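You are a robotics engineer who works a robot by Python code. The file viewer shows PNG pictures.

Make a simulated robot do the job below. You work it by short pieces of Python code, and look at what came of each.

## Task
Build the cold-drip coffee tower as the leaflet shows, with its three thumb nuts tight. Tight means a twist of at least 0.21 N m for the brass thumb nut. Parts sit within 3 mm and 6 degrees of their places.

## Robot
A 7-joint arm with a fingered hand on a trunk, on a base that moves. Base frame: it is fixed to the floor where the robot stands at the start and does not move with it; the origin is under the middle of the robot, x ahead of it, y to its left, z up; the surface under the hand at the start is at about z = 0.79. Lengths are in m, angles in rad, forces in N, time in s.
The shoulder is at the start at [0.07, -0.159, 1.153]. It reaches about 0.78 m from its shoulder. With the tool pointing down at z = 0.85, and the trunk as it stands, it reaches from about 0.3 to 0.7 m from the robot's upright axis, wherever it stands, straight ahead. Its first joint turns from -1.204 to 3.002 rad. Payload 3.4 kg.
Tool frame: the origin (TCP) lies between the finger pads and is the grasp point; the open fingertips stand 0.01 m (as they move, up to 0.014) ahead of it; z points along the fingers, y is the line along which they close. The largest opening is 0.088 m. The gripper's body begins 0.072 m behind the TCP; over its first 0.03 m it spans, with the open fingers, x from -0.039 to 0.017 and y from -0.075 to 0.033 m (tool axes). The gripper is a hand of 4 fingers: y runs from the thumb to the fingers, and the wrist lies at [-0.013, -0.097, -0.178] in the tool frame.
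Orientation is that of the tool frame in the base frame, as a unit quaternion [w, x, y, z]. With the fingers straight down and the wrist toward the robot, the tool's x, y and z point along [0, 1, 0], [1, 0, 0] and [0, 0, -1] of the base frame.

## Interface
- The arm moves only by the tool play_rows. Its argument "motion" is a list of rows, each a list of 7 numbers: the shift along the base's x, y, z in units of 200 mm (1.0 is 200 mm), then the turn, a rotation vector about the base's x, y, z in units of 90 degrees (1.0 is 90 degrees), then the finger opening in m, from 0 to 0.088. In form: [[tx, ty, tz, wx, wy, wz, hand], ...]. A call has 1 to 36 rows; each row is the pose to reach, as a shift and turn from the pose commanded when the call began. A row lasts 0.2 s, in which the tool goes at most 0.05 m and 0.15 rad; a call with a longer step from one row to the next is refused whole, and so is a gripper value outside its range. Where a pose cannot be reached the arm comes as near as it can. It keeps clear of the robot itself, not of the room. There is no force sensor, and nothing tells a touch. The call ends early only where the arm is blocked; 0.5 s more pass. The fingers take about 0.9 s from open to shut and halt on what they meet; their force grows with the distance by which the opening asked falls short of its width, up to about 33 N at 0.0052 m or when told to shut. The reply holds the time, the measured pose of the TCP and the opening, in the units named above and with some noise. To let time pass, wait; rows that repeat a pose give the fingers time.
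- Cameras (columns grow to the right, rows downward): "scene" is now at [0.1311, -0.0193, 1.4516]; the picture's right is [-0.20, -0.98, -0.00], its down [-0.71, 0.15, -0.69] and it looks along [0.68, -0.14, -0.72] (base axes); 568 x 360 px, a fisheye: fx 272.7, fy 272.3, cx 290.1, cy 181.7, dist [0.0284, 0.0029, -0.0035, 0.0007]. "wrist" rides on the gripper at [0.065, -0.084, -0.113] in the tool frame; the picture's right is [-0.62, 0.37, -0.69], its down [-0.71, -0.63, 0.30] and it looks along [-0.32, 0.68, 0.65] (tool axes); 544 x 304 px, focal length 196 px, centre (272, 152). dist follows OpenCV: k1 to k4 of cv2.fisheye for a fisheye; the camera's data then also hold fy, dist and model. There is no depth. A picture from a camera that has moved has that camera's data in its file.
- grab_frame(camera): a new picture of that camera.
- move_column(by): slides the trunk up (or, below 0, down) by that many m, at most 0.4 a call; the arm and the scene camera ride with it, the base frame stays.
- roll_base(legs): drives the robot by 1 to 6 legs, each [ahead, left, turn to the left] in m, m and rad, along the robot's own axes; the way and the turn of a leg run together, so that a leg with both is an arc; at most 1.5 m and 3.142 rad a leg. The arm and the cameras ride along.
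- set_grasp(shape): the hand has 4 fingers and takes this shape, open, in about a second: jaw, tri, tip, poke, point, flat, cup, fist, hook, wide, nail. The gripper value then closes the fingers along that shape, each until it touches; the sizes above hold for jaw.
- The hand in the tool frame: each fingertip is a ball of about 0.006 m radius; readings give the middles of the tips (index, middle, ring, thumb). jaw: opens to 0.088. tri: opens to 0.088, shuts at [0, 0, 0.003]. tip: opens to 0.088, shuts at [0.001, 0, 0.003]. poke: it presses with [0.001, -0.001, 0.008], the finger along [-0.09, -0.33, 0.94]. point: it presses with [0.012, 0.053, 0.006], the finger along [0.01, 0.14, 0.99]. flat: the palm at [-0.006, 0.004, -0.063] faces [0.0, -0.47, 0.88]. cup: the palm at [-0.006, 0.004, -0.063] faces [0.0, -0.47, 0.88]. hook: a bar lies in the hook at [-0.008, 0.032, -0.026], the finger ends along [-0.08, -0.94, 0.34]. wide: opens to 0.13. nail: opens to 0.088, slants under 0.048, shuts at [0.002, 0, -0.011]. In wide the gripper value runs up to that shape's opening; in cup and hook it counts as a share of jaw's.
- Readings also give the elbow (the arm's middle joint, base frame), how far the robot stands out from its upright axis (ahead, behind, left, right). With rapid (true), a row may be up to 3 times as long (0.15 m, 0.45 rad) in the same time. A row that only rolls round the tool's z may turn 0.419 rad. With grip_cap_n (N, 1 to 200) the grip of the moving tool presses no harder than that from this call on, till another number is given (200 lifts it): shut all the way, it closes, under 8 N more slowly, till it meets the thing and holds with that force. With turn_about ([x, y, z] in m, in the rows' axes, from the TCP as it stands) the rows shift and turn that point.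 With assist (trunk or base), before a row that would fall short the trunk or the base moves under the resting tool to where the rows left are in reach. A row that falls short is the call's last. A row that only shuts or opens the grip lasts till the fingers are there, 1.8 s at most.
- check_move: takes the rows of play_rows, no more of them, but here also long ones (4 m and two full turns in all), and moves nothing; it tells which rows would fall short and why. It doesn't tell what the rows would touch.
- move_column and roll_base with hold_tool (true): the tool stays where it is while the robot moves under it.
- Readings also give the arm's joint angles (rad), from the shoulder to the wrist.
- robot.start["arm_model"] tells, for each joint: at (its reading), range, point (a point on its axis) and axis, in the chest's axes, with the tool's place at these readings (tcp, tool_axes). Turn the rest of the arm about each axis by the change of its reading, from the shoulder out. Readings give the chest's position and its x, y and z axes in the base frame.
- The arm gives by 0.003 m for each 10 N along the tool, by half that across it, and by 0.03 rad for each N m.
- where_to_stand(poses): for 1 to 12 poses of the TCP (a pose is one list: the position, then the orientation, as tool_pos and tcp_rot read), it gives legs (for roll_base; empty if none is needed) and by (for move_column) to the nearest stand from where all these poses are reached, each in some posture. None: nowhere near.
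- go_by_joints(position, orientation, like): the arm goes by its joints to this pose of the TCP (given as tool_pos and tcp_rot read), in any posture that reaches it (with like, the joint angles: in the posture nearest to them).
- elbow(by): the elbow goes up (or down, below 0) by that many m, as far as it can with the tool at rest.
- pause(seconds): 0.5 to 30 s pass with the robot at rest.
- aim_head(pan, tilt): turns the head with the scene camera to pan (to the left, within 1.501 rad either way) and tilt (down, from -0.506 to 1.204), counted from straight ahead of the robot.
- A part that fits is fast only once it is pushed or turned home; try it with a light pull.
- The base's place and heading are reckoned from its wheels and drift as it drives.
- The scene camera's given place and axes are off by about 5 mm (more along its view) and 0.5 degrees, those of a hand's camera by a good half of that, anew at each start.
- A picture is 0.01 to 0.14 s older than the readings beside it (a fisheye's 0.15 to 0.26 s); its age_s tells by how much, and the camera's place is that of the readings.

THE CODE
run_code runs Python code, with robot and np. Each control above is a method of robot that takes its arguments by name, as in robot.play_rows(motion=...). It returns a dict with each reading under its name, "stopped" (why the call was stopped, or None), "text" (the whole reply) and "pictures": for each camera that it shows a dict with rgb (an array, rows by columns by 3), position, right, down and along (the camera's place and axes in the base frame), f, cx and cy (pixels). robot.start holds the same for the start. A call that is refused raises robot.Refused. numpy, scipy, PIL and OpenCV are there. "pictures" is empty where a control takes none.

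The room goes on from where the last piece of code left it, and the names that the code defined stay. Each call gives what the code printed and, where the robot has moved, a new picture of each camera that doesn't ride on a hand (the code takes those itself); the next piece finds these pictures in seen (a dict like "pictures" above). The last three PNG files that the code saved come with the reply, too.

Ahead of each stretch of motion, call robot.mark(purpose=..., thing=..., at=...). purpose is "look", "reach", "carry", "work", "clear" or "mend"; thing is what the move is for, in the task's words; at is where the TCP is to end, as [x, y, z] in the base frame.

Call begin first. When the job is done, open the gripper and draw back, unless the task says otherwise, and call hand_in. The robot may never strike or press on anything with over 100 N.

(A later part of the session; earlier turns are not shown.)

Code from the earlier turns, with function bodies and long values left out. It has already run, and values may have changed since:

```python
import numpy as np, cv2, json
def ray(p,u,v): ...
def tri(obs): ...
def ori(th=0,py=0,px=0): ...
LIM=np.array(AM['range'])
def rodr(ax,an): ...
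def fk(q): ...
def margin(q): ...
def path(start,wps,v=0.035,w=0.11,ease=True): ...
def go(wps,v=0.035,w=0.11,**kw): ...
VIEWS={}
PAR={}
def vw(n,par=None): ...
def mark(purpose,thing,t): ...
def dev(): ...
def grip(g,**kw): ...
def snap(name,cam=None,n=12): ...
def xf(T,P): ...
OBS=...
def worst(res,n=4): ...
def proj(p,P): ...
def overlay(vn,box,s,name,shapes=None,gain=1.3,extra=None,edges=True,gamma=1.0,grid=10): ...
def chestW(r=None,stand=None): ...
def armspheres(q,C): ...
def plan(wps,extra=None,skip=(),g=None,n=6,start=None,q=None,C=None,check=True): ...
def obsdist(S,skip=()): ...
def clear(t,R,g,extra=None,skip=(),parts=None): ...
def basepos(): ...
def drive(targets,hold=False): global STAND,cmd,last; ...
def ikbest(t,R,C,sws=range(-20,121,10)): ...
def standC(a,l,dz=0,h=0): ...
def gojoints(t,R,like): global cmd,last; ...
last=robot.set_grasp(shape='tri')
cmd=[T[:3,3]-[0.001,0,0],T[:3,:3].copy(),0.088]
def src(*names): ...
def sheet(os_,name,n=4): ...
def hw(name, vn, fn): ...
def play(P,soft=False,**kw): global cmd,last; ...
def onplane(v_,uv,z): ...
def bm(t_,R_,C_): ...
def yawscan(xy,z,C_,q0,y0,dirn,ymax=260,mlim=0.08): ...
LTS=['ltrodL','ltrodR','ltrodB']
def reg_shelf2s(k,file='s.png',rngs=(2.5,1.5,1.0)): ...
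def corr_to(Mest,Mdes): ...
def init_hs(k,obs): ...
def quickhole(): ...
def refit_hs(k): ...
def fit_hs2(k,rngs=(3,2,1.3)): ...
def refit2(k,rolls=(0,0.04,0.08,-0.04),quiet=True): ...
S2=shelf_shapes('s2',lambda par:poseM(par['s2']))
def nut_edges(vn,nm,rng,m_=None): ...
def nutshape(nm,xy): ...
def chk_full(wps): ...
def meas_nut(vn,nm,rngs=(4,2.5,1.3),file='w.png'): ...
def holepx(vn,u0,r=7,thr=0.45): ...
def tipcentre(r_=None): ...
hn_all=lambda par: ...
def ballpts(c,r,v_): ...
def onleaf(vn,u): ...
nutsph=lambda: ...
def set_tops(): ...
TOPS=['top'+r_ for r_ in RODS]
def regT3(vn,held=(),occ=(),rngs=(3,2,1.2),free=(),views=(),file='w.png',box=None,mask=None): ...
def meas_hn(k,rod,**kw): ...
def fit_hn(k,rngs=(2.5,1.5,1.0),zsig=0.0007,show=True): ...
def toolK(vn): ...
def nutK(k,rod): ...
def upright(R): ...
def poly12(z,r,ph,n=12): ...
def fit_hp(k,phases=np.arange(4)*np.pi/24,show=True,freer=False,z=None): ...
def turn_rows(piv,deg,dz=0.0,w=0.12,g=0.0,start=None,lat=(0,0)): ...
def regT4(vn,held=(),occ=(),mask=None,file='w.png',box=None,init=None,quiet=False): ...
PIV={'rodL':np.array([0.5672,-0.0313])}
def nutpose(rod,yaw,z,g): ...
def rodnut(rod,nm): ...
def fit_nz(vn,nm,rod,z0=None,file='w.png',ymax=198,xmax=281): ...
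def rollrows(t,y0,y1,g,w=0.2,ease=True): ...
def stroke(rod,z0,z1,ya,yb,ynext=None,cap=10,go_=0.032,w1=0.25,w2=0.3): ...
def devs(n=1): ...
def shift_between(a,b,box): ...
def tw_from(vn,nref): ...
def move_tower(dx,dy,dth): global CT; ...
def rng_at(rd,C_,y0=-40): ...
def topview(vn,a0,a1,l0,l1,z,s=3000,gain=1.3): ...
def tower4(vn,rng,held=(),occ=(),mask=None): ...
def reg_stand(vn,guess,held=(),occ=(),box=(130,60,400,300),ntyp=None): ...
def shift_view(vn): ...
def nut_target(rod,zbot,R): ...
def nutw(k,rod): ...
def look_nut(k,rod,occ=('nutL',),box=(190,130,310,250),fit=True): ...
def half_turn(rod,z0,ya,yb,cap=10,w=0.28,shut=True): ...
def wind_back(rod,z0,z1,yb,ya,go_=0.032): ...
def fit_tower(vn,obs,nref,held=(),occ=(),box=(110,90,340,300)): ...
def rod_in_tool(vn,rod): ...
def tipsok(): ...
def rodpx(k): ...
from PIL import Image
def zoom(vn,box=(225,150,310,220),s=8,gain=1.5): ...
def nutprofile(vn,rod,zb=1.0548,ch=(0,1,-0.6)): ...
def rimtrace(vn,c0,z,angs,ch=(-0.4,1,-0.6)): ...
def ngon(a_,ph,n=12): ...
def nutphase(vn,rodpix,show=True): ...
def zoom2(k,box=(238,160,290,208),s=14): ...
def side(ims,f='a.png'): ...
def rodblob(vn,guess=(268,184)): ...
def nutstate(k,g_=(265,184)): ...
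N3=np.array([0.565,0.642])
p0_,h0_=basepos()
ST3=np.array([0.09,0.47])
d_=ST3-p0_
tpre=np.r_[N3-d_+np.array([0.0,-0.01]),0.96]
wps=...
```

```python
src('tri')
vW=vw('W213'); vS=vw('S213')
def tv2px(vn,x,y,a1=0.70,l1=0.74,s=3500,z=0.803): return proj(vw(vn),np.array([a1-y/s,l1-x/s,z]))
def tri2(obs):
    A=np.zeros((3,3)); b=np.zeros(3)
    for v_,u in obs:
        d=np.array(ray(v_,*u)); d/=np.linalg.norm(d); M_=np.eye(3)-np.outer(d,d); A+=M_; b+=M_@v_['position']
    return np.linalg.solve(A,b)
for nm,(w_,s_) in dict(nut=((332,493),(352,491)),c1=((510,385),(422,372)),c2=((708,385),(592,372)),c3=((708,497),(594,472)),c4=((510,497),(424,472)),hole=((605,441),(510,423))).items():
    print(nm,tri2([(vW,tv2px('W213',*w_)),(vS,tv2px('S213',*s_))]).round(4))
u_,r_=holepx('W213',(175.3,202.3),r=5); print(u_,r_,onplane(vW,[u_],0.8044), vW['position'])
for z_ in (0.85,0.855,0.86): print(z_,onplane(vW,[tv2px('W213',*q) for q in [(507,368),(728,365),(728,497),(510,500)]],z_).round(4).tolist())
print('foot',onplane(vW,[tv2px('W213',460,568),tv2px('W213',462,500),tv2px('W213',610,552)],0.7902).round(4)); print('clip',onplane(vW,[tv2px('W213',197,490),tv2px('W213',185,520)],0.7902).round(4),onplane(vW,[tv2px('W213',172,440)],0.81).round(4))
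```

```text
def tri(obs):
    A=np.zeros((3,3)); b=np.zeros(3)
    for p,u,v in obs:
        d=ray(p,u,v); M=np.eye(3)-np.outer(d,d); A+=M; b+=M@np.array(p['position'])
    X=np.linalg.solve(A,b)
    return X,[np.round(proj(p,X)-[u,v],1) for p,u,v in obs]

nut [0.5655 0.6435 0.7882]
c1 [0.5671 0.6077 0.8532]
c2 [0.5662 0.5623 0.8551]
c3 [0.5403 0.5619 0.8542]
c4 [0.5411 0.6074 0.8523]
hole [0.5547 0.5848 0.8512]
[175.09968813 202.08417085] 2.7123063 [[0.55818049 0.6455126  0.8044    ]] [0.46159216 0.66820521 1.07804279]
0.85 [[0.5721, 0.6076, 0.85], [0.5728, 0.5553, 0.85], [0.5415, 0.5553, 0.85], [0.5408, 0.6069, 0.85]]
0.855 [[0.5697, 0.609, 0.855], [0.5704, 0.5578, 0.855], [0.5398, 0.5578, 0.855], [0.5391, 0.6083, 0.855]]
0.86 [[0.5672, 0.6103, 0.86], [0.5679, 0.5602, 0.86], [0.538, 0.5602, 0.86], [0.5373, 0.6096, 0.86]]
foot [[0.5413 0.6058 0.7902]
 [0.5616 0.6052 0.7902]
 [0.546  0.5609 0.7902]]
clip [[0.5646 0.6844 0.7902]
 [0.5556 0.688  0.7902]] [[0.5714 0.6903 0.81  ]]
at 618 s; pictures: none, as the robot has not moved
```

```python
N3=np.array([0.5582,0.6455])
OBS['oblock']=(0.537,0.570,0.558,0.611,0.78,0.862); OBS['clips']=(0.55,0.58,0.683,0.95,0.78,0.815); OBS['ringrack']=(0.603,0.68,0.492,0.95,0.78,0.800); OBS['ring2']=(0.630,0.629,0.035,0.806)
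for y_ in range(0,101,10):
    r_=clear(np.r_[N3,0.8014],ori(y_),0.039,skip=('table',)); print(y_,worst(r_,4),bm(np.r_[N3,0.801],ori(y_),chestW()))
```

```text
0 [('palm/oblock', -1.5), ('fing/ring2', 1.0), ('fing/oblock', 4.4), ('fing/ringrack', 10.1)] 0.28
10 [('palm/oblock', 1.3), ('fing/ring2', 1.8), ('fing/oblock', 5.6), ('fing/ringrack', 9.5)] 0.34
20 [('palm/oblock', 3.7), ('fing/ring2', 4.0), ('fing/oblock', 5.4), ('fing/ringrack', 9.6)] 0.39
30 [('palm/oblock', 5.8), ('fing/oblock', 5.8), ('fing/ring2', 7.6), ('fing/clips', 7.9)] 0.44
40 [('fing/clips', 3.1), ('thumb/oblock', 5.8), ('fing/oblock', 6.9), ('palm/oblock', 7.6)] 0.47
50 [('fing/clips', -0.1), ('thumb/oblock', 2.6), ('fing/oblock', 8.6), ('palm/oblock', 9.4)] 0.5
60 [('fing/clips', -2.5), ('thumb/oblock', -0.0), ('fing/oblock', 11.2), ('palm/oblock', 11.3)] 0.51
70 [('fing/clips', -3.9), ('thumb/oblock', -2.0), ('palm/oblock', 13.3), ('fing/oblock', 14.5)] 0.51
80 [('fing/clips', -4.2), ('thumb/oblock', -3.1), ('palm/oblock', 15.4), ('fing/oblock', 18.2)] 0.49
90 [('fing/clips', -3.5), ('thumb/oblock', -3.5), ('palm/oblock', 16.2), ('fing/oblock', 22.0)] 0.45
100 [('fing/clips', -4.2), ('thumb/oblock', -3.1), ('palm/oblock', 16.2), ('fing/ring2', 23.4)] 0.4
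at 618 s; pictures: none, as the robot has not moved
```

```python
mark('reach','third brass thumb nut',np.r_[N3,0.8014])
t_=np.r_[N3+np.array([0.001,0.0005]),0.8232]
wps=[(np.r_[N3+np.array([0.002,0.003]),0.885],ori(28),0.039),(t_,ori(30),0.039)]
plan(wps,skip=('table',)); P_=path(cmd,wps,0.03,0.1); play(P_+[P_[-1]]); T_=dev(); snap('W214')
v_=vw('W214'); u0=proj(v_,np.r_[N3,0.8044]); u_,r_=holepx('W214',u0); X_=onplane(v_,[u_],0.8044)[0]; print(u0,u_,r_,X_, 'nut - tool',((X_[:2]-T_[:2,3])*1000).round(1))
Image.fromarray(np.clip(VIEWS['W214']['rgb']*1.1,0,255).astype(np.uint8)).crop((150,90,370,300)).resize((1320,1260),Image.LANCZOS).save('a.png')
```

```text
[('fing/oblock', 6.3), ('thumb/oblock', 10.2), ('fing/clips', 12.9), ('fing/ring2', 15.4), ('fing/ringrack', 21.2), ('palm/oblock', 24.1)] | margin [0.8  0.12 1.82 0.83 1.58 1.42 1.68] | q [ 1.75 -0.28  0.61  1.45  0.8   0.51 -1.18] sw 36 | every row is in reach
t 619.6 pos [0.5591 0.6496 0.8229] err mm [-0.1  3.6 -0.3] mrad [-3. -3. -0.] open 0.0394 stopped None
  actual [0.5593 0.6479 0.8214] dev mm [ 0.1  1.9 -1.8] mrad [-1.2 -2.  -1.1]
[249.72598386 191.29101605] [249.21209282 190.21888752] 3.76359 [0.55807746 0.64650757 0.8044    ] nut - tool [-1.2 -1.4]
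at 620 s; pictures: scene, a.png
```

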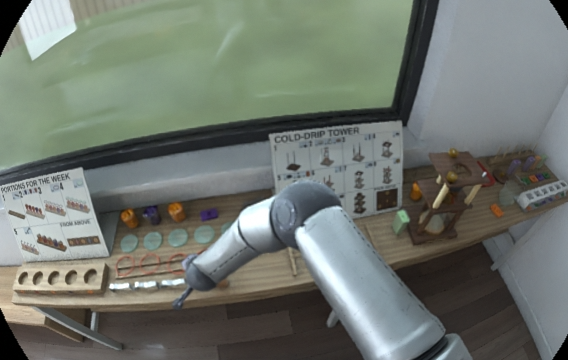

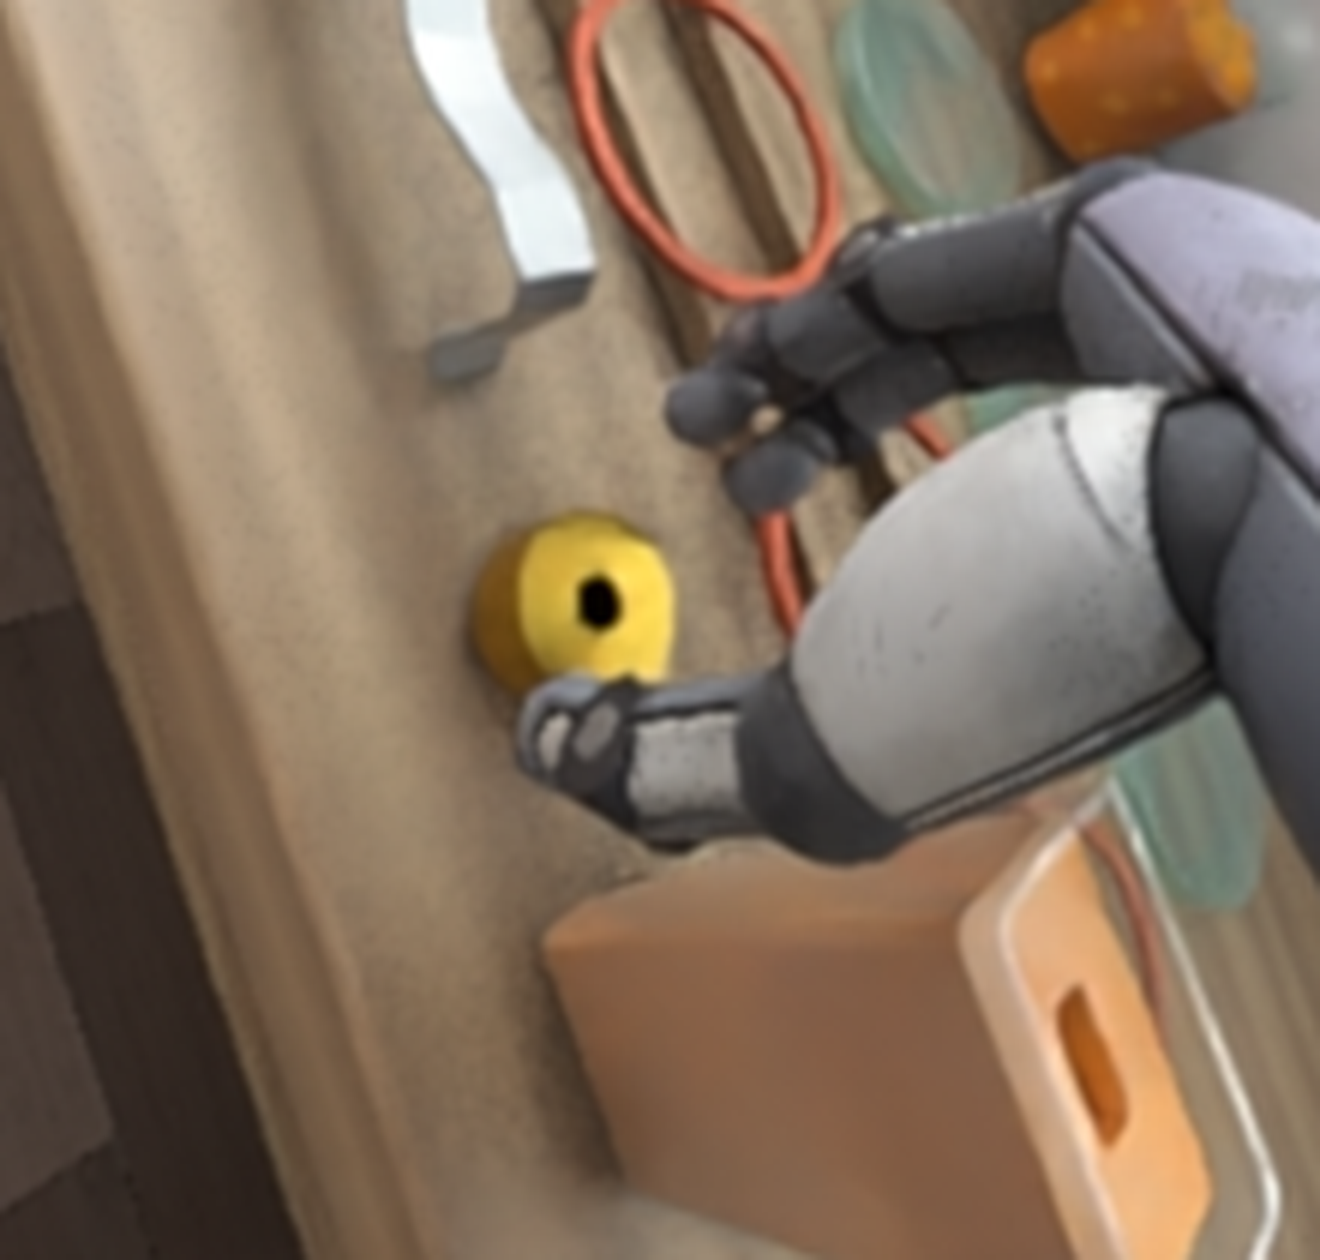

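```python
v4=vw('W214')
for a_,b_ in (((316.7,245),(196,236)),((335,220.8),(216,218.3)),((362.5,288.3),(220,270.7))):
    print(tri([(v4,a_[0]-0.5,a_[1]-0.5),(vW,b_[0]-0.5,b_[1]-0.5)]))
OBS['oblock']=(0.537,0.570,0.558,0.612,0.78,0.868)
print(worst(clear(np.r_[X_[:2],0.8014],ori(30),0.039,skip=('table',)),4))
```

```text
(array([0.53494187, 0.61179182, 0.86963429]), [array([0.2, 0.9]), array([-0.1, -0.5])])
(array([0.56231073, 0.61233433, 0.86893782]), [array([0.2, 0.7]), array([-0.1, -0.4])])
(array([0.53486258, 0.58115032, 0.88521707]), [array([ 5.8, 20.5]), array([-0.8, -9.3])])
[('palm/oblock', 1.5), ('fing/oblock', 5.8), ('fing/clips', 6.9), ('fing/ring2', 8.2)]
at 620 s; pictures: none, as the robot has not moved
```

```python
OBS['oblock']=(0.535,0.5635,0.558,0.6125,0.78,0.870); OBS['clips']=(0.553,0.574,0.687,0.95,0.78,0.815)
for y_ in (30,35,40,45):
  for px_ in (0,3,-3):
    R_=ori(y_)@rodr([0,1,0],np.radians(px_))
    print(y_,px_,worst(clear(np.r_[X_[:2],0.8018],R_,0.037,skip=('table',)),4))
```

```text
30 0 [('palm/oblock', 0.5), ('fing/oblock', 5.3), ('fing/ring2', 8.6), ('thumb/oblock', 9.3)]
30 3 [('palm/oblock', -1.8), ('fing/oblock', 4.0), ('thumb/oblock', 7.4), ('fing/ring2', 8.2)]
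30 -3 [('palm/oblock', 3.5), ('fing/oblock', 6.7), ('fing/ring2', 9.1), ('thumb/oblock', 11.2)]
35 0 [('palm/oblock', 1.2), ('fing/oblock', 5.8), ('thumb/oblock', 7.4), ('fing/clips', 10.1)]
35 3 [('palm/oblock', -1.0), ('fing/oblock', 4.7), ('thumb/oblock', 5.6), ('fing/ring2', 10.2)]
35 -3 [('palm/oblock', 4.1), ('fing/oblock', 7.1), ('thumb/oblock', 9.2), ('fing/clips', 9.4)]
40 0 [('palm/oblock', 2.0), ('thumb/oblock', 5.6), ('fing/oblock', 6.7), ('fing/clips', 7.5)]
40 3 [('palm/oblock', 0.2), ('thumb/oblock', 3.9), ('fing/oblock', 5.8), ('fing/clips', 8.2)]
40 -3 [('palm/oblock', 4.4), ('fing/clips', 6.7), ('thumb/oblock', 7.3), ('fing/oblock', 7.7)]
45 0 [('palm/oblock', 3.0), ('thumb/oblock', 4.0), ('fing/clips', 5.2), ('fing/oblock', 7.9)]
45 3 [('palm/oblock', 1.6), ('thumb/oblock', 2.4), ('fing/clips', 5.8), ('fing/oblock', 7.3)]
45 -3 [('fing/clips', 4.2), ('palm/oblock', 5.0), ('thumb/oblock', 5.5), ('fing/oblock', 8.7)]
at 620 s; pictures: none, as the robot has not moved
```

```python
RG3=ori(39)@rodr([0,1,0],np.radians(-2)); t_=np.r_[cmd[0][:2]+(X_[:2]-T_[:2,3])+np.array([0,0.0004]),0.8030]
P_=path(cmd,[((cmd[0]+t_)/2+np.array([0,0,0.002]),RG3,0.037),(t_,RG3,0.037)],0.012,0.1); play(P_+[P_[-1]]); T_=dev(); snap('W215')
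v_=vw('W215'); u0=proj(v_,X_); u_,r_=holepx('W215',u0); X2=onplane(v_,[u_],0.8044)[0]; print(u0,u_,r_,X2, 'nut in tool',(xf(np.linalg.inv(T_),X2)*1000).round(1))
Image.fromarray(np.clip(VIEWS['W215']['rgb']*1.1,0,255).astype(np.uint8)).crop((190,110,410,300)).resize((1320,1140),Image.LANCZOS).save('a.png')
```

```text
t 620.7 pos [0.5583 0.6457 0.8031] err mm [0.3 0.7 0.1] mrad [ 2. -2. -2.] open 0.0388 stopped None
  actual [0.558  0.6466 0.8016] dev mm [-0.   1.6 -1.4] mrad [-0.1  0.  -0.8]
[265.41320173 183.79606378] [265.53516251 185.86321403] 4.0261626 [0.55769534 0.6449219  0.8044    ] nut in tool [-1.2 -1.3 -2.8]
at 621 s; pictures: scene, a.png
```

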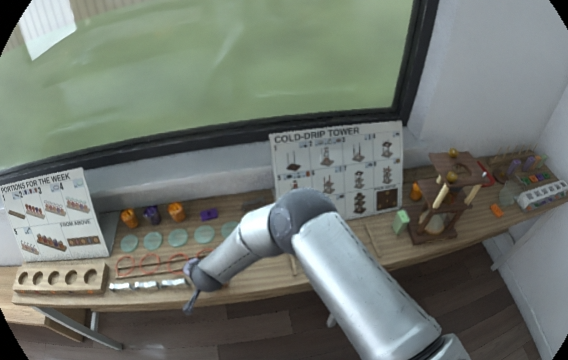

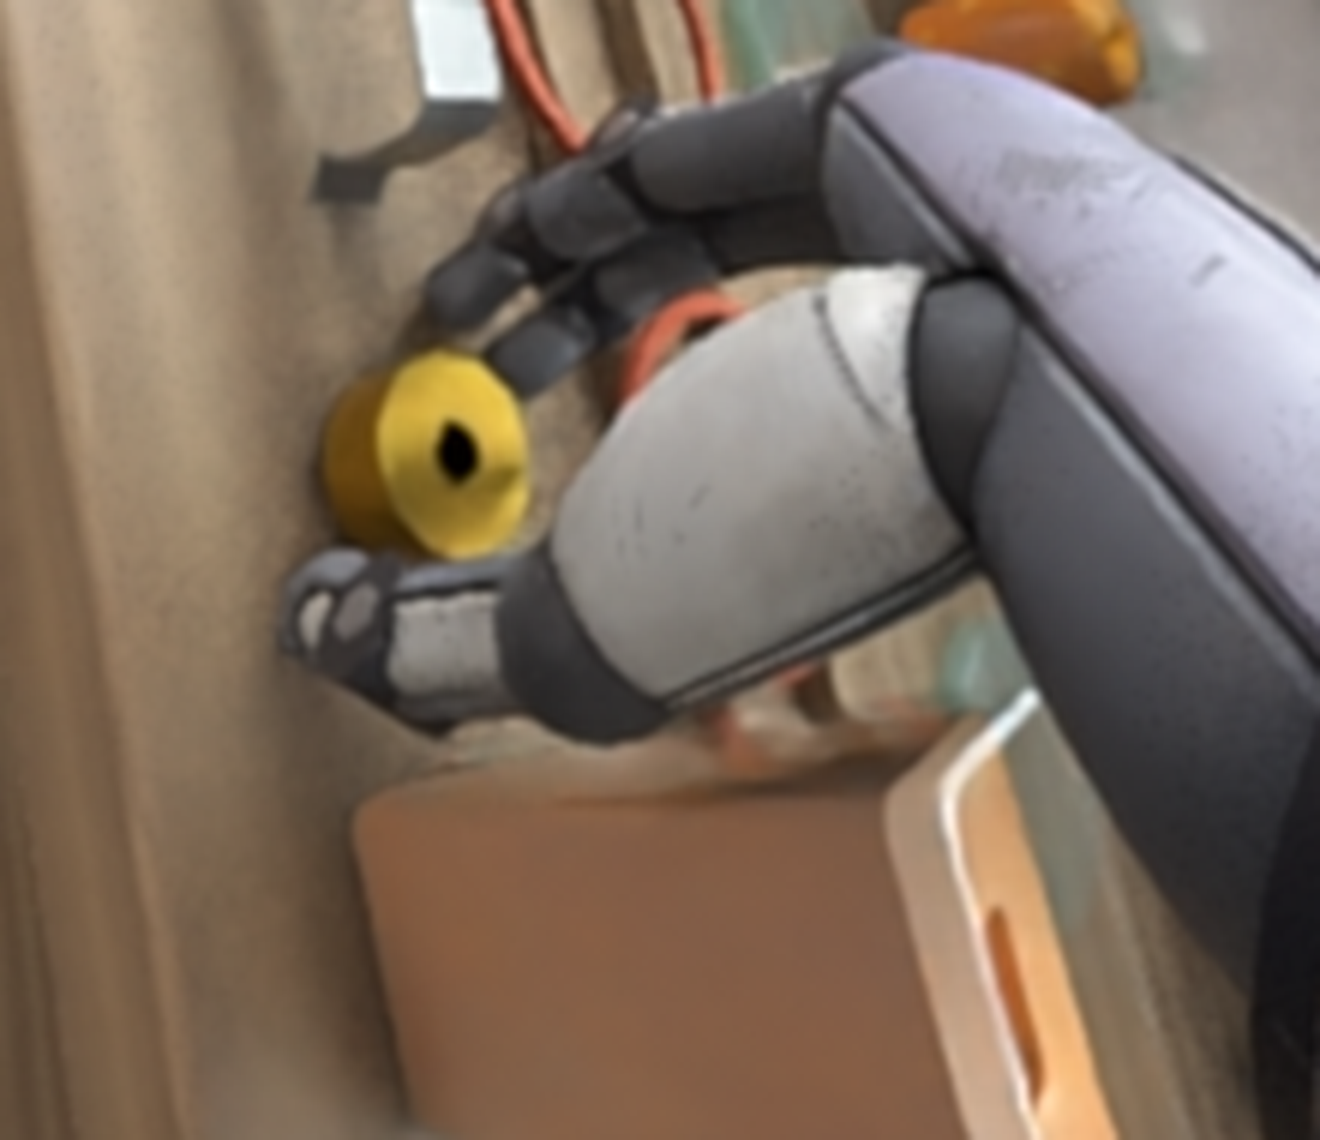

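```python
grip(0.0,grip_cap_n=11); tipsok(); dev(); snap('W216')
PAR['hn'][:]=[-0.001,-0.001,-0.003,0,0]; o1=fit_hp(216,z=-0.003); Image.fromarray(o1).save('a.png')
res_=[]
for h_ in (-0.3,-0.15,0,0.15):
    for a_ in (0.02,0.05,0.08,0.11):
        for l_ in (0.0,0.06,0.12,0.18,0.24):
            C_=standC(a_,l_,0.052,h_); r_=rng_at('rodR',C_,-70)
            if r_: res_.append((r_[0]-r_[1],(a_,l_,h_),r_))
for r in sorted(res_,key=lambda r:-r[0])[:25]: print(r)
```

```text
t 622.1 pos [0.5585 0.6456 0.8034] err mm [0.5 0.7 0.4] mrad [-3. -3. -2.] open 0.0223 stopped None
   tips [[0.0067, 0.015, 0.0026], [-0.0076, 0.0158, 0.0025], [0.0003, -0.0192, 0.0015]] centre [-1.4 -1.2] r 18.1
  actual [0.5579 0.6465 0.8018] dev mm [-0.1  1.6 -1.2] mrad [-1.5 -0.2 -1.6]
216 0.52 hn [-1.1 -1.4 -3. ] [-0.1  0.1] ph [15.5] r [13.28] bottom [-1.1 -1.4  9. ]
216 0.52 hn [-1.  -1.5 -3. ] [-0.9  0.2] ph [16.1] r [13.28] bottom [-1.  -1.3  9. ]
(288, (0.11, 0.06, 0.15), (20, -268))
(204, (0.11, 0.12, 0.15), (-64, -268))
(192, (0.05, 0.12, 0.15), (50, -142))
(186, (0.11, 0.24, -0.3), (50, -136))
(186, (0.11, 0.18, -0.15), (50, -136))
(186, (0.02, 0.24, 0), (50, -136))
(186, (0.05, 0.18, 0), (50, -136))
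(180, (0.11, 0.18, -0.3), (50, -130))
(174, (0.05, 0.06, 0.15), (50, -124))
(168, (0.02, 0.12, -0.3), (50, -118))
(168, (0.02, 0.18, -0.3), (50, -118))
(168, (0.02, 0.12, -0.15), (50, -118))
(168, (0.08, 0.12, -0.15), (50, -118))
(168, (0.11, 0.06, 0), (50, -118))
(168, (0.02, 0.06, 0.15), (50, -118))
(162, (0.08, 0.06, -0.15), (50, -112))
(162, (0.11, 0.06, -0.15), (50, -112))
(162, (0.02, 0.06, 0), (50, -112))
(162, (0.11, 0.12, 0), (14, -148))
(162, (0.11, 0.0, 0.15), (32, -130))
(156, (0.08, 0.0, 0), (50, -106))
(156, (0.08, 0.18, 0), (8, -148))
(156, (0.11, 0.0, 0), (50, -106))
(156, (0.02, 0.0, 0.15), (50, -106))
(156, (0.05, 0.0, 0.15), (50, -106))
at 622 s; pictures: scene, a.png
```

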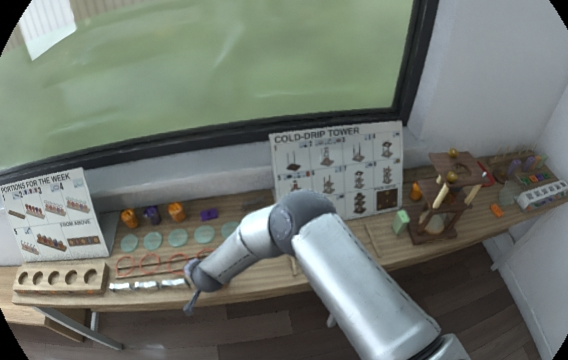

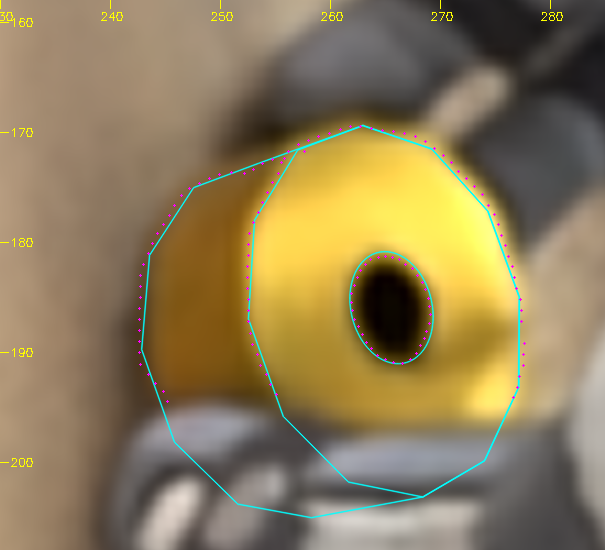

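```python
VAL=np.array([0.833,-0.400,0.880]); FL=np.array([0.62,-0.525,0.87]); LID=np.array([0.74,-0.607,0.815])
for a_,l_,h_ in [(0.145,-0.08,0),(0.13,-0.08,0),(0.145,-0.04,0),(0.13,-0.04,0),(0.145,-0.12,0),(0.12,-0.12,0),(0.145,0.0,0),(0.145,-0.08,0.15),(0.12,-0.08,0.15),(0.12,-0.04,0.15),(0.12,-0.12,0.3),(0.10,-0.12,0.3)]:
    C_=standC(a_,l_,0.052,h_); print((a_,l_,h_),'R',rng_at('rodR',C_,-50),'valve',bm(VAL,ori(-45,0,-3),C_),'flask',bm(FL,ori(-30),C_),'lid',bm(LID,ori(-30),C_),'top',[bm([0.603,-0.097,z_],ori(y_),C_) for z_,y_ in ((1.10,-30),(1.22,-30),(1.22,0),(1.26,-30))])
```

```text
(0.145, -0.08, 0) R (70, -92) valve 0.55 flask 0.81 lid None top [0.5, 0.4, 0.43, 0.34]
(0.13, -0.08, 0) R (46, -92) valve None flask 0.92 lid None top [0.56, 0.41, 0.45, 0.36]
(0.145, -0.04, 0) R (40, -110) valve 0.34 flask 0.86 lid None top [0.42, 0.45, 0.47, 0.39]
(0.13, -0.04, 0) R (40, -104) valve None flask 0.99 lid None top [0.48, 0.47, 0.49, 0.41]
(0.145, -0.12, 0) R (52, -86) valve 0.64 flask 0.76 lid 0.51 top [0.51, 0.35, 0.51, 0.29]
(0.12, -0.12, 0) R (70, -86) valve None flask 0.86 lid None top [0.54, 0.38, 0.53, 0.32]
(0.145, 0.0, 0) R (34, -248) valve None flask 0.96 lid None top [0.36, 0.36, 0.49, 0.32]
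(0.145, -0.08, 0.15) R (-20, -248) valve 0.81 flask 0.42 lid None top [0.39, 0.38, 0.4, 0.32]
(0.12, -0.08, 0.15) R (46, -104) valve 0.45 flask 0.56 lid None top [0.48, 0.41, 0.44, 0.35]
(0.12, -0.04, 0.15) R (40, -248) valve None flask 0.58 lid None top [0.41, 0.34, 0.49, 0.3]
(0.12, -0.12, 0.3) R (70, -86) valve 0.81 flask 0.19 lid 0.49 top [0.46, 0.36, 0.37, 0.3]
(0.1, -0.12, 0.3) R (70, -92) valve 0.55 flask 0.32 lid None top [0.53, 0.38, 0.4, 0.32]
at 622 s; pictures: none, as the robot has not moved
```

```python
def jpath(C_,y0=-30):
    o_=ikbest(np.r_[PAR['rodR'][:2],1.068],ori(y0),C_,sws=[65]); q0_=o_[0][1]
    a_=yawscan(PAR['rodR'][:2],1.068,C_,q0_,y0,1,ymax=130,mlim=0.03); b_=yawscan(PAR['rodR'][:2],1.068,C_,q0_,y0,-1,ymax=150,mlim=0.03)
    L_=a_[::-1]+b_[1:]
    for y_,q_ in L_[::3]+[L_[-1]]: print('   ',y_,q_.round(2),'m %.2f'%margin(q_))
print(LIM.T)
for st_ in [(0.145,-0.12,0),(0.05,0.18,0)]:
    print(st_); jpath(standC(st_[0],st_[1],0.052,st_[2]))
```

```text
[[-1.15192 -0.40143 -2.56563  0.03491 -2.86234 -2.00713 -3.00197]
 [ 2.96706  2.56563  2.56563  2.51327  2.86234  2.00713  3.00197]]
(0.145, -0.12, 0)
    54 [ 2.04  0.98  1.2   2.2   1.62  0.81 -2.86] m 0.15
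    36 [ 2.08  0.95  1.18  2.28  1.35  0.91 -2.32] m 0.23
    18 [ 2.1   0.87  1.18  2.32  1.21  1.1  -1.87] m 0.19
    0 [ 2.11  0.75  1.19  2.32  1.19  1.3  -1.51] m 0.20
    -18 [ 2.11  0.62  1.21  2.26  1.27  1.49 -1.19] m 0.25
    -36 [ 2.09  0.5   1.22  2.17  1.39  1.64 -0.92] m 0.35
    -54 [ 2.07  0.41  1.22  2.04  1.53  1.76 -0.68] m 0.24
    -72 [ 2.04  0.33  1.23  1.91  1.67  1.86 -0.45] m 0.15
    -90 [ 2.01  0.29  1.22  1.77  1.82  1.92 -0.22] m 0.08
    -108 [ 1.99  0.26  1.21  1.64  1.97  1.96 -0.  ] m 0.05
    -126 [1.96 0.25 1.2  1.53 2.11 1.97 0.22] m 0.04
    -144 [1.95 0.27 1.19 1.45 2.25 1.94 0.46] m 0.07
    -162 [1.94 0.31 1.17 1.41 2.37 1.88 0.69] m 0.13
    -180 [1.94 0.38 1.15 1.42 2.47 1.77 0.92] m 0.24
    -180 [1.94 0.38 1.15 1.42 2.47 1.77 0.92] m 0.24
(0.05, 0.18, 0)
    6 [ 2.64  1.27  0.44  1.76  1.65  0.81 -2.86] m 0.14
    -12 [ 2.66  1.2   0.39  1.84  1.4   0.88 -2.33] m 0.30
    -30 [ 2.62  1.09  0.4   1.86  1.3   1.01 -1.89] m 0.34
    -48 [ 2.55  0.96  0.43  1.83  1.32  1.15 -1.55] m 0.42
    -66 [ 2.47  0.84  0.47  1.75  1.42  1.3  -1.28] m 0.50
    -84 [ 2.38  0.74  0.5   1.62  1.56  1.44 -1.07] m 0.57
    -102 [ 2.29  0.65  0.53  1.46  1.71  1.57 -0.89] m 0.44
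    -120 [ 2.2   0.58  0.55  1.26  1.86  1.7  -0.73] m 0.31
    -138 [ 2.1   0.53  0.56  1.05  2.01  1.82 -0.57] m 0.19
    -156 [ 2.    0.49  0.58  0.81  2.15  1.95 -0.41] m 0.06
    -156 [ 2.    0.49  0.58  0.81  2.15  1.95 -0.41] m 0.06
at 622 s; pictures: none, as the robot has not moved
```

```python
ST4=np.array([0.145,-0.12]); p0_,h0_=basepos(); d_=ST4-p0_
tpre=np.r_[PAR['rodR'][:2]-d_+np.array([-0.006,0.012]),1.112]
wps=[(cmd[0]+[0,0.001,0.03],RG3,0.0),(cmd[0]+[0,0.004,0.095],ori(40),0.0),(np.array([0.54,0.58,1.01]),ori(43),0.0),(tpre,ori(45),0.0)]
plan(wps,g=0.024,skip=('table',))
print(chk_full(wps))
```

```text
[('fing/oblock', 5.8), ('thumb/oblock', 8.0), ('palm/oblock', 8.2), ('fing/clips', 12.1), ('fing/ring2', 15.6), ('fing/ringrack', 20.0)] | margin [-0.04  0.18  1.89  0.29  1.66  1.54  1.44] | q [ 3.   -0.03  0.19  2.23  1.04 -0.41 -1.49] sw -0 | every row is in reach
every row is in reach
fingertips at the last pose, as now bent (base frame): [[0.645, 0.279, 1.109], [0.653, 0.266, 1.109], [0.639, 0.244, 1.159], [0.618, 0.257, 1.11]]
at 622 s; pictures: scene
```

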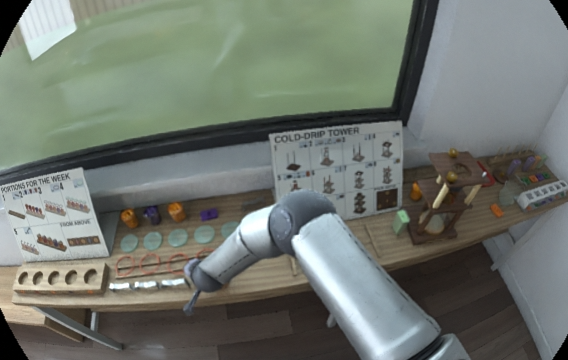

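```python
print(VIEWS['W213']['r']['joint angles'],VIEWS['W214']['r']['joint angles'],last['joint angles'])
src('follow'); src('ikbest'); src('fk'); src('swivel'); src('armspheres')
C_=chestW()
for y_ in (45,30,15):
    print(y_,[(s_,q_.round(2).tolist(),round(margin(q_),2)) for s_,q_ in ikbest(tpre,ori(y_),C_,sws=range(20,91,15))])
```

```text
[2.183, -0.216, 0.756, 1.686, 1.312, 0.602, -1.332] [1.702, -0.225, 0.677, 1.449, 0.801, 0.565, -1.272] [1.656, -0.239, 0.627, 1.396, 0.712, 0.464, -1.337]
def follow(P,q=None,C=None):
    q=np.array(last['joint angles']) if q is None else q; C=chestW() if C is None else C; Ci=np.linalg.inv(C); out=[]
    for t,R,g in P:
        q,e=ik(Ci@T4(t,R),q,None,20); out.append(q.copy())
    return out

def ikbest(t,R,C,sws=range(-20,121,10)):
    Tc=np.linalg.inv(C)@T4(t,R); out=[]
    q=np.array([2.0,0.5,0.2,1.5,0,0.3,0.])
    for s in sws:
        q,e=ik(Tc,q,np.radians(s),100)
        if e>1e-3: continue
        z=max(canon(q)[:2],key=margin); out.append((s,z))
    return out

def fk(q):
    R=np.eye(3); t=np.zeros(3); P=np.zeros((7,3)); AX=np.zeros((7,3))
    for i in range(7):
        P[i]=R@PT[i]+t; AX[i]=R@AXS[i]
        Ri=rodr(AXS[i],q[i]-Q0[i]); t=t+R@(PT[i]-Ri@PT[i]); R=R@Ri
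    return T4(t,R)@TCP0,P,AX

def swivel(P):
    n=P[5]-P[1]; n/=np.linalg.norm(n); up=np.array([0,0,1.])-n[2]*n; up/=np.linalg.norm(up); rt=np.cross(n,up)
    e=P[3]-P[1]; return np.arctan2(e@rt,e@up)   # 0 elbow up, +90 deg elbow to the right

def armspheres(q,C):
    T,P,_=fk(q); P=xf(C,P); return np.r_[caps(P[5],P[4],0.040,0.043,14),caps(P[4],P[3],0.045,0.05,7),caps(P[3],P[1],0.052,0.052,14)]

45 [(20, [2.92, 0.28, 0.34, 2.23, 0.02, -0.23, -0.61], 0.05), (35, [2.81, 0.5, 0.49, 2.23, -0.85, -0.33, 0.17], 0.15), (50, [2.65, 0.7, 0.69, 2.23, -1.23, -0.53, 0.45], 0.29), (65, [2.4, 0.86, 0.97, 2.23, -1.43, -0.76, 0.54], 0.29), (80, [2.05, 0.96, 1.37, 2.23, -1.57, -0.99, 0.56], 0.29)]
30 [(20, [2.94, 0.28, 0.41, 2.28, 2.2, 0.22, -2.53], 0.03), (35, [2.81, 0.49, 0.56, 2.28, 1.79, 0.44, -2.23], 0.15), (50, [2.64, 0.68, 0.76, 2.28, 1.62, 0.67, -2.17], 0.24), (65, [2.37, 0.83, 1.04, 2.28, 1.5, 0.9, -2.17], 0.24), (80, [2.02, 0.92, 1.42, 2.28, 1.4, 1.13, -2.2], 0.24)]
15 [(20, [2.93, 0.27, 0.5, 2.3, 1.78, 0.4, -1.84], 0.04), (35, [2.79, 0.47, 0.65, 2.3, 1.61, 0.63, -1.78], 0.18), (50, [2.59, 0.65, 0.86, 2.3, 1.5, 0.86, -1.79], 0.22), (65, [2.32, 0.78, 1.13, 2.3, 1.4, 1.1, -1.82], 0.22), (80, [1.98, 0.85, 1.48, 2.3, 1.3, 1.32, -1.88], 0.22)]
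at 622 s; pictures: none, as the robot has not moved
```

```python
C4=standC(0.145,-0.12,0.052,0)
for sw_ in (40,50,60):
    q0_=ikbest(np.r_[PAR['rodR'][:2],1.068],ori(20),C4,sws=[sw_])[0][1]
    a_=yawscan(PAR['rodR'][:2],1.068,C4,q0_,20,1,ymax=130,mlim=0.05); b_=yawscan(PAR['rodR'][:2],1.068,C4,q0_,20,-1,ymax=260,mlim=0.05); L_=a_[::-1]+b_[1:]; print('sw',sw_)
    for y_,q_ in L_[::4]+[L_[-1]]: print('   ',y_,q_.round(2),'m %.2f'%margin(q_),'elbow',xf(C4,fk(q_)[1][3]).round(2),worst({**clear(np.r_[PAR['rodR'][:2],1.067],ori(y_),0.032,skip=('rodR','shelfB','ltrodR')),**{('arm',o):v for o,v in obsdist(armspheres(q_,C4)).items()}},1))
```

```text
sw 40
    50 [ 2.54  0.72  0.63  2.22  1.84  0.43 -2.81] m 0.19 elbow [ 0.36 -0.45  1.38] [('fing/nutB', 54.9)]
    26 [ 2.64  0.56  0.58  2.31  1.37  0.51 -1.87] m 0.20 elbow [ 0.35 -0.41  1.41] [('fing/nutB', 54.5)]
    2 [ 2.63  0.43  0.67  2.32  1.36  0.77 -1.36] m 0.19 elbow [ 0.36 -0.38  1.42] [('fing/nutB', 56.5)]
    -22 [ 2.61  0.27  0.74  2.24  1.56  0.99 -1.05] m 0.27 elbow [ 0.37 -0.33  1.43] [('fing/cupA', 65.0)]
    -46 [ 2.57  0.13  0.77  2.1   1.81  1.17 -0.82] m 0.39 elbow [ 0.38 -0.29  1.43] [('thumb/cupA', 65.0)]
    -70 [ 2.52  0.03  0.76  1.92  2.06  1.34 -0.62] m 0.43 elbow [ 0.4  -0.27  1.42] [('thumb/cupA', 60.9)]
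    -94 [ 2.45 -0.03  0.72  1.74  2.29  1.48 -0.42] m 0.37 elbow [ 0.41 -0.25  1.41] [('thumb/cupA', 58.5)]
    -118 [ 2.38 -0.05  0.66  1.57  2.5   1.59 -0.2 ] m 0.35 elbow [ 0.42 -0.24  1.39] [('thumb/cupA', 57.9)]
    -142 [ 2.33 -0.04  0.59  1.46  2.71  1.65  0.05] m 0.15 elbow [ 0.43 -0.25  1.38] [('thumb/cupA', 58.9)]
    -148 [ 2.32 -0.03  0.58  1.44  2.76  1.65  0.12] m 0.10 elbow [ 0.44 -0.25  1.38] [('thumb/cupA', 59.4)]
sw 50
    50 [ 2.45  0.8   0.73  2.22  1.74  0.53 -2.77] m 0.24 elbow [ 0.36 -0.46  1.35] [('fing/nutB', 54.9)]
    26 [ 2.52  0.69  0.72  2.31  1.34  0.67 -1.93] m 0.20 elbow [ 0.36 -0.44  1.38] [('fing/nutB', 54.5)]
    2 [ 2.52  0.54  0.78  2.32  1.31  0.92 -1.41] m 0.19 elbow [ 0.38 -0.4   1.4 ] [('fing/nutB', 56.5)]
    -22 [ 2.5   0.38  0.84  2.24  1.48  1.14 -1.05] m 0.27 elbow [ 0.39 -0.36  1.41] [('fing/cupA', 65.0)]
    -46 [ 2.46  0.24  0.87  2.1   1.71  1.31 -0.79] m 0.41 elbow [ 0.4  -0.32  1.41] [('thumb/cupA', 65.0)]
    -70 [ 2.41  0.13  0.86  1.92  1.95  1.46 -0.56] m 0.53 elbow [ 0.42 -0.29  1.4 ] [('thumb/cupA', 60.9)]
    -94 [ 2.35  0.07  0.83  1.74  2.17  1.59 -0.34] m 0.42 elbow [ 0.43 -0.27  1.39] [('thumb/cupA', 58.5)]
    -118 [ 2.3   0.04  0.78  1.57  2.38  1.67 -0.1 ] m 0.34 elbow [ 0.44 -0.27  1.38] [('thumb/cupA', 57.9)]
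    -142 [2.26 0.05 0.73 1.46 2.59 1.71 0.15] m 0.28 elbow [ 0.45 -0.27  1.37] [('thumb/cupA', 58.9)]
    -166 [2.24 0.1  0.67 1.41 2.78 1.67 0.43] m 0.08 elbow [ 0.45 -0.29  1.36] [('thumb/cupA', 61.7)]
    -166 [2.24 0.1  0.67 1.41 2.78 1.67 0.43] m 0.08 elbow [ 0.45 -0.29  1.36] [('thumb/cupA', 61.7)]
sw 60
    56 [ 2.27  0.9   0.93  2.18  1.77  0.66 -2.95] m 0.05 elbow [ 0.37 -0.48  1.32] [('fing/nutB', 56.2)]
    32 [ 2.36  0.83  0.88  2.29  1.36  0.76 -2.15] m 0.22 elbow [ 0.37 -0.47  1.34] [('fing/nutB', 54.6)]
    8 [ 2.37  0.69  0.92  2.33  1.25  1.01 -1.58] m 0.19 elbow [ 0.39 -0.44  1.36] [('fing/nutB', 55.1)]
    -16 [ 2.36  0.52  0.97  2.27  1.36  1.25 -1.16] m 0.24 elbow [ 0.41 -0.4   1.38] [('fing/nutB', 63.5)]
    -40 [ 2.33  0.37  1.    2.14  1.56  1.43 -0.84] m 0.37 elbow [ 0.42 -0.35  1.38] [('thumb/cupA', 66.2)]
    -64 [ 2.29  0.25  1.    1.97  1.78  1.58 -0.58] m 0.43 elbow [ 0.43 -0.32  1.38] [('thumb/cupA', 61.8)]
    -88 [ 2.24  0.18  0.98  1.78  1.99  1.69 -0.33] m 0.31 elbow [ 0.44 -0.3   1.37] [('thumb/cupA', 59.0)]
    -112 [ 2.2   0.14  0.94  1.61  2.2   1.77 -0.07] m 0.24 elbow [ 0.45 -0.29  1.36] [('thumb/cupA', 57.9)]
    -136 [2.16 0.14 0.9  1.48 2.4  1.79 0.2 ] m 0.22 elbow [ 0.46 -0.29  1.35] [('thumb/cupA', 58.5)]
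    -160 [2.14 0.19 0.86 1.41 2.59 1.75 0.48] m 0.26 elbow [ 0.46 -0.31  1.34] [('thumb/cupA', 60.8)]
    -184 [2.16 0.26 0.81 1.42 2.75 1.62 0.77] m 0.11 elbow [ 0.46 -0.33  1.34] [('thumb/cupA', 64.8)]
    -190 [2.17 0.29 0.8  1.44 2.78 1.58 0.84] m 0.08 elbow [ 0.45 -0.34  1.34] [('thumb/cupA', 66.0)]
at 622 s; pictures: none, as the robot has not moved
```

```python
wps=[(cmd[0]+[0,0.001,0.03],RG3,0.0),(cmd[0]+[0,0.004,0.09],ori(39),0.0),(cmd[0]+[-0.002,-0.004,0.135],ori(39),0.0)]
q1_=plan(wps,g=0.024,skip=('table',))
C_=chestW(); qL=ikbest(tpre,ori(35),C_,sws=[57])[0][1]; print(qL.round(2))
for f_ in np.linspace(0,1,11):
    q_=q1_+(qL-q1_)*f_; T_=C_@fk(q_)[0]; print(round(f_,1),T_[:3,3].round(3),'tilt %.0f'%np.degrees(np.arccos(-T_[2,2])),worst({**clear(T_[:3,3],T_[:3,:3],0.024),**{('arm',o):v for o,v in obsdist(armspheres(q_,C_)).items()}},2))
```

```text
[('fing/oblock', 5.8), ('thumb/oblock', 8.0), ('palm/oblock', 8.1), ('fing/clips', 12.0), ('fing/ring2', 15.6), ('fing/ringrack', 19.9)] | margin [0.84 0.18 1.88 0.82 1.79 1.54 1.56] | q [ 2.13 -0.18  0.68  1.69  1.07  0.34 -1.45] sw 28 | every row is in reach
[ 2.54  0.77  0.85  2.26  1.63  0.72 -2.31]
0.0 [0.556 0.641 0.938] tilt 0 [('thumb/oblock', 61.2), ('fing/oblock', 68.3)]
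0.1 [0.567 0.616 0.958] tilt 1 [('thumb/oblock', 79.4), ('fing/oblock', 82.7)]
0.2 [0.574 0.591 0.979] tilt 2 [('thumb/oblock', 99.6), ('fing/oblock', 101.7)]
0.3 [0.576 0.568 0.999] tilt 2 [('thumb/oblock', 119.4), ('fing/oblock', 121.7)]
0.4 [0.575 0.546 1.018] tilt 2 [('thumb/oblock', 140.1), ('fing/oblock', 140.4)]
0.5 [0.57  0.527 1.036] tilt 2 [('fing/oblock', 158.7), ('thumb/oblock', 162.0)]
0.6 [0.563 0.508 1.053] tilt 2 [('fing/oblock', 177.8), ('thumb/oblock', 183.8)]
0.7 [0.552 0.492 1.07 ] tilt 2 [('fing/oblock', 197.0), ('thumb/oblock', 204.7)]
0.8 [0.539 0.478 1.085] tilt 1 [('fing/oblock', 215.7), ('thumb/oblock', 224.7)]
0.9 [0.524 0.465 1.099] tilt 1 [('fing/oblock', 233.0), ('thumb/oblock', 243.8)]
1.0 [0.508 0.454 1.112] tilt 0 [('fing/oblock', 249.3), ('thumb/oblock', 262.2)]
at 622 s; pictures: scene
```

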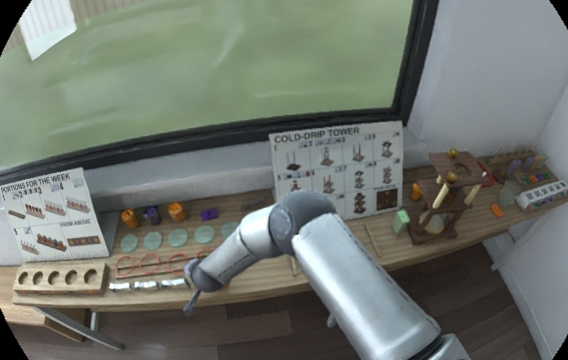

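```python
mark('carry','third brass thumb nut',tpre)
go(wps,v=0.028); tipsok()
gojoints(tpre,ori(35),qL); tipsok(); snap('W217'); snap('S217')
Image.fromarray(np.clip(VIEWS['W217']['rgb']*1.1,0,255).astype(np.uint8)).resize((1632,912),Image.LANCZOS).save('a.png'); print(last['stands out'],basepos())
```

```text
t 623.9 pos [0.5565 0.6445 0.9375] err mm [ 0.5  3.6 -0.5] mrad [-1. -4. -1.] open 0.02 stopped None
   tips [[0.0075, 0.0138, 0.0034], [-0.0071, 0.015, 0.0028], [0.0002, -0.0179, 0.0021]] centre [-1.1 -0.9] r 17.0
t 626.1 None [2.539, 0.759, 0.859, 2.258, 1.639, 0.724, -2.309]
  actual [0.5081 0.4534 1.1121] dev mm [ 0.3 -0.3  0.1] mrad [-1.6  3.  -2.1]
   tips [[0.0075, 0.0138, 0.0034], [-0.0071, 0.015, 0.0028], [0.0011, -0.0184, 0.0021]] centre [-1.1 -1.2] r 17.3
[0.465, 0.258, 0.252, 0.411] (array([0.09030371, 0.47670237]), np.float64(0.003404013989499021))
at 626 s; pictures: scene, a.png
```

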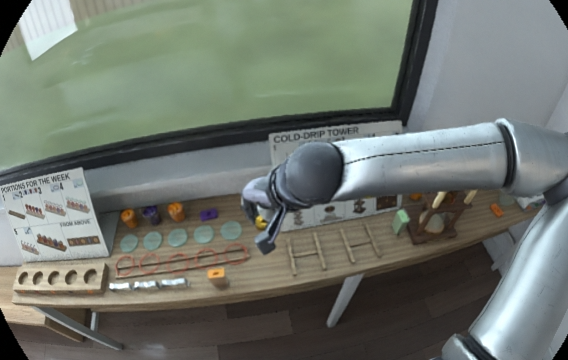

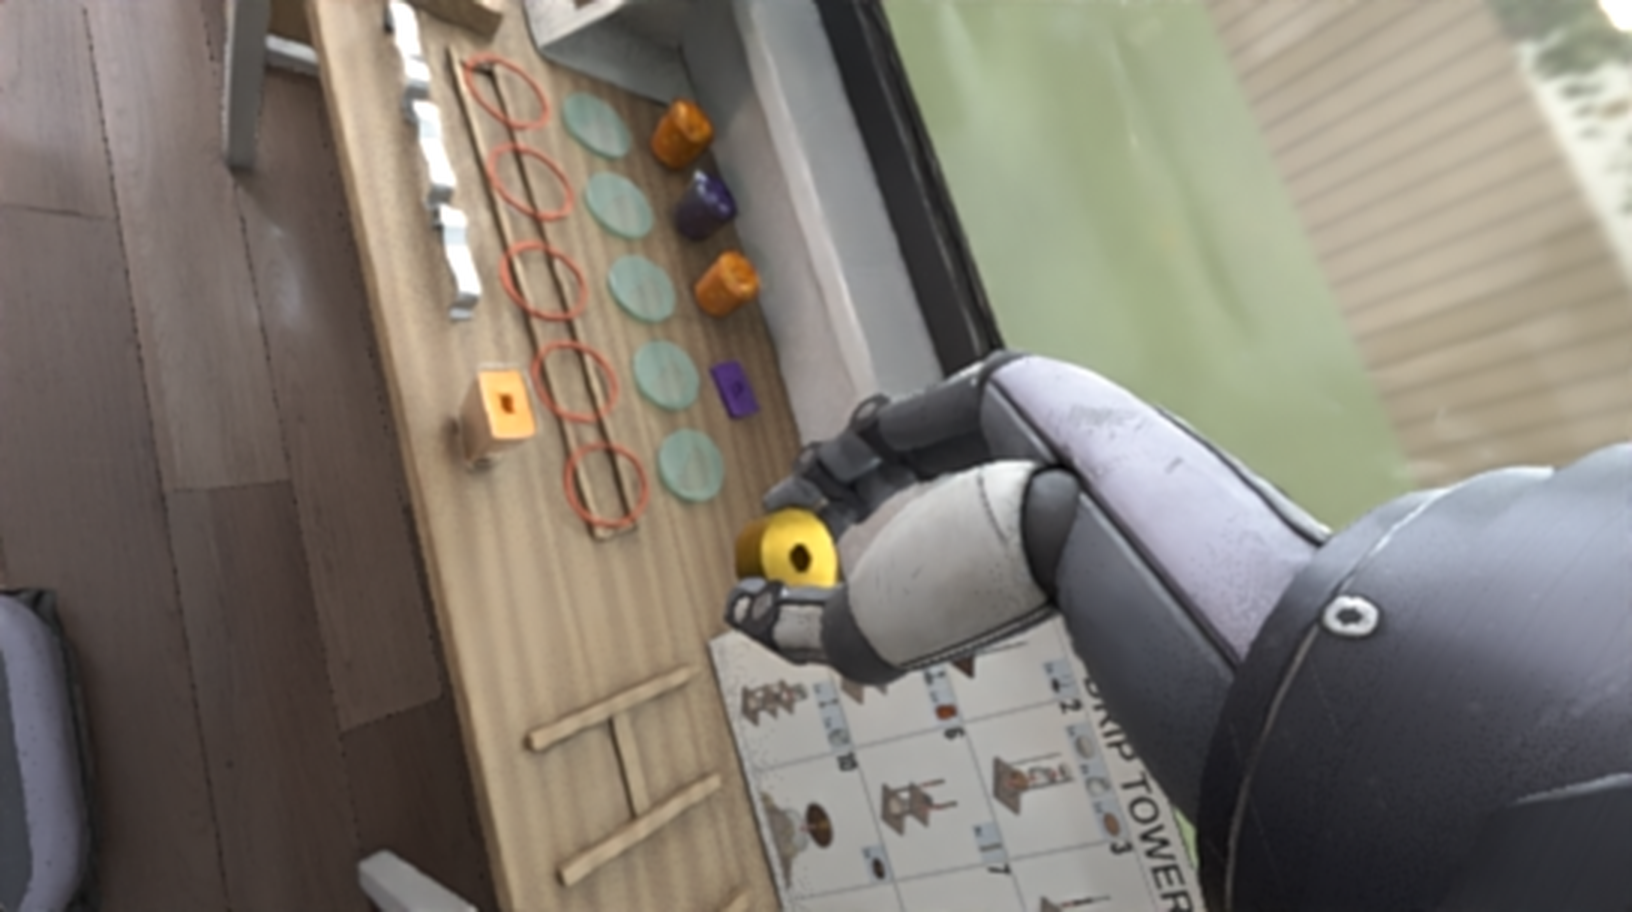

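```python
mark('carry','third brass thumb nut',tpre+np.r_[d_,0])
drive([(ST4[0],ST4[1],0.003)]); snap('W218'); snap('S218'); tipsok()
o1=fit_hp(218); hw('whn','W218',hn_all); rodnut('rodB','nB'); rodnut('rodL','nL')
o_=overlay('W218',(130,60,400,300),6,'a.png',shapes=LTS+TOPS+['sw.box']+S2+['whn','nB','nL'],gain=1.3)
```

```text
t 630.0 stopped None base (array([ 0.14929024, -0.13012378]), np.float64(0.00040401398949901847)) tool [ 0.5673 -0.16    1.1119]
   tips [[0.0082, 0.0127, 0.0022], [-0.0078, 0.0156, 0.0025], [0.0004, -0.0184, 0.0017]] centre [-2.6 -1.1] r 17.5
218 0.61 hn [-2.6 -0.3 -2.9] [-2.9  2.4] ph [4.1] r [13.28] bottom [-2.1  0.3  9.1]
218 0.71 hn [-2.6 -0.4 -2.9] [-1.6  0.5] ph [28.7] r [13.28] bottom [-2.4 -0.   9. ]
at 630 s; pictures: scene, a.png
```

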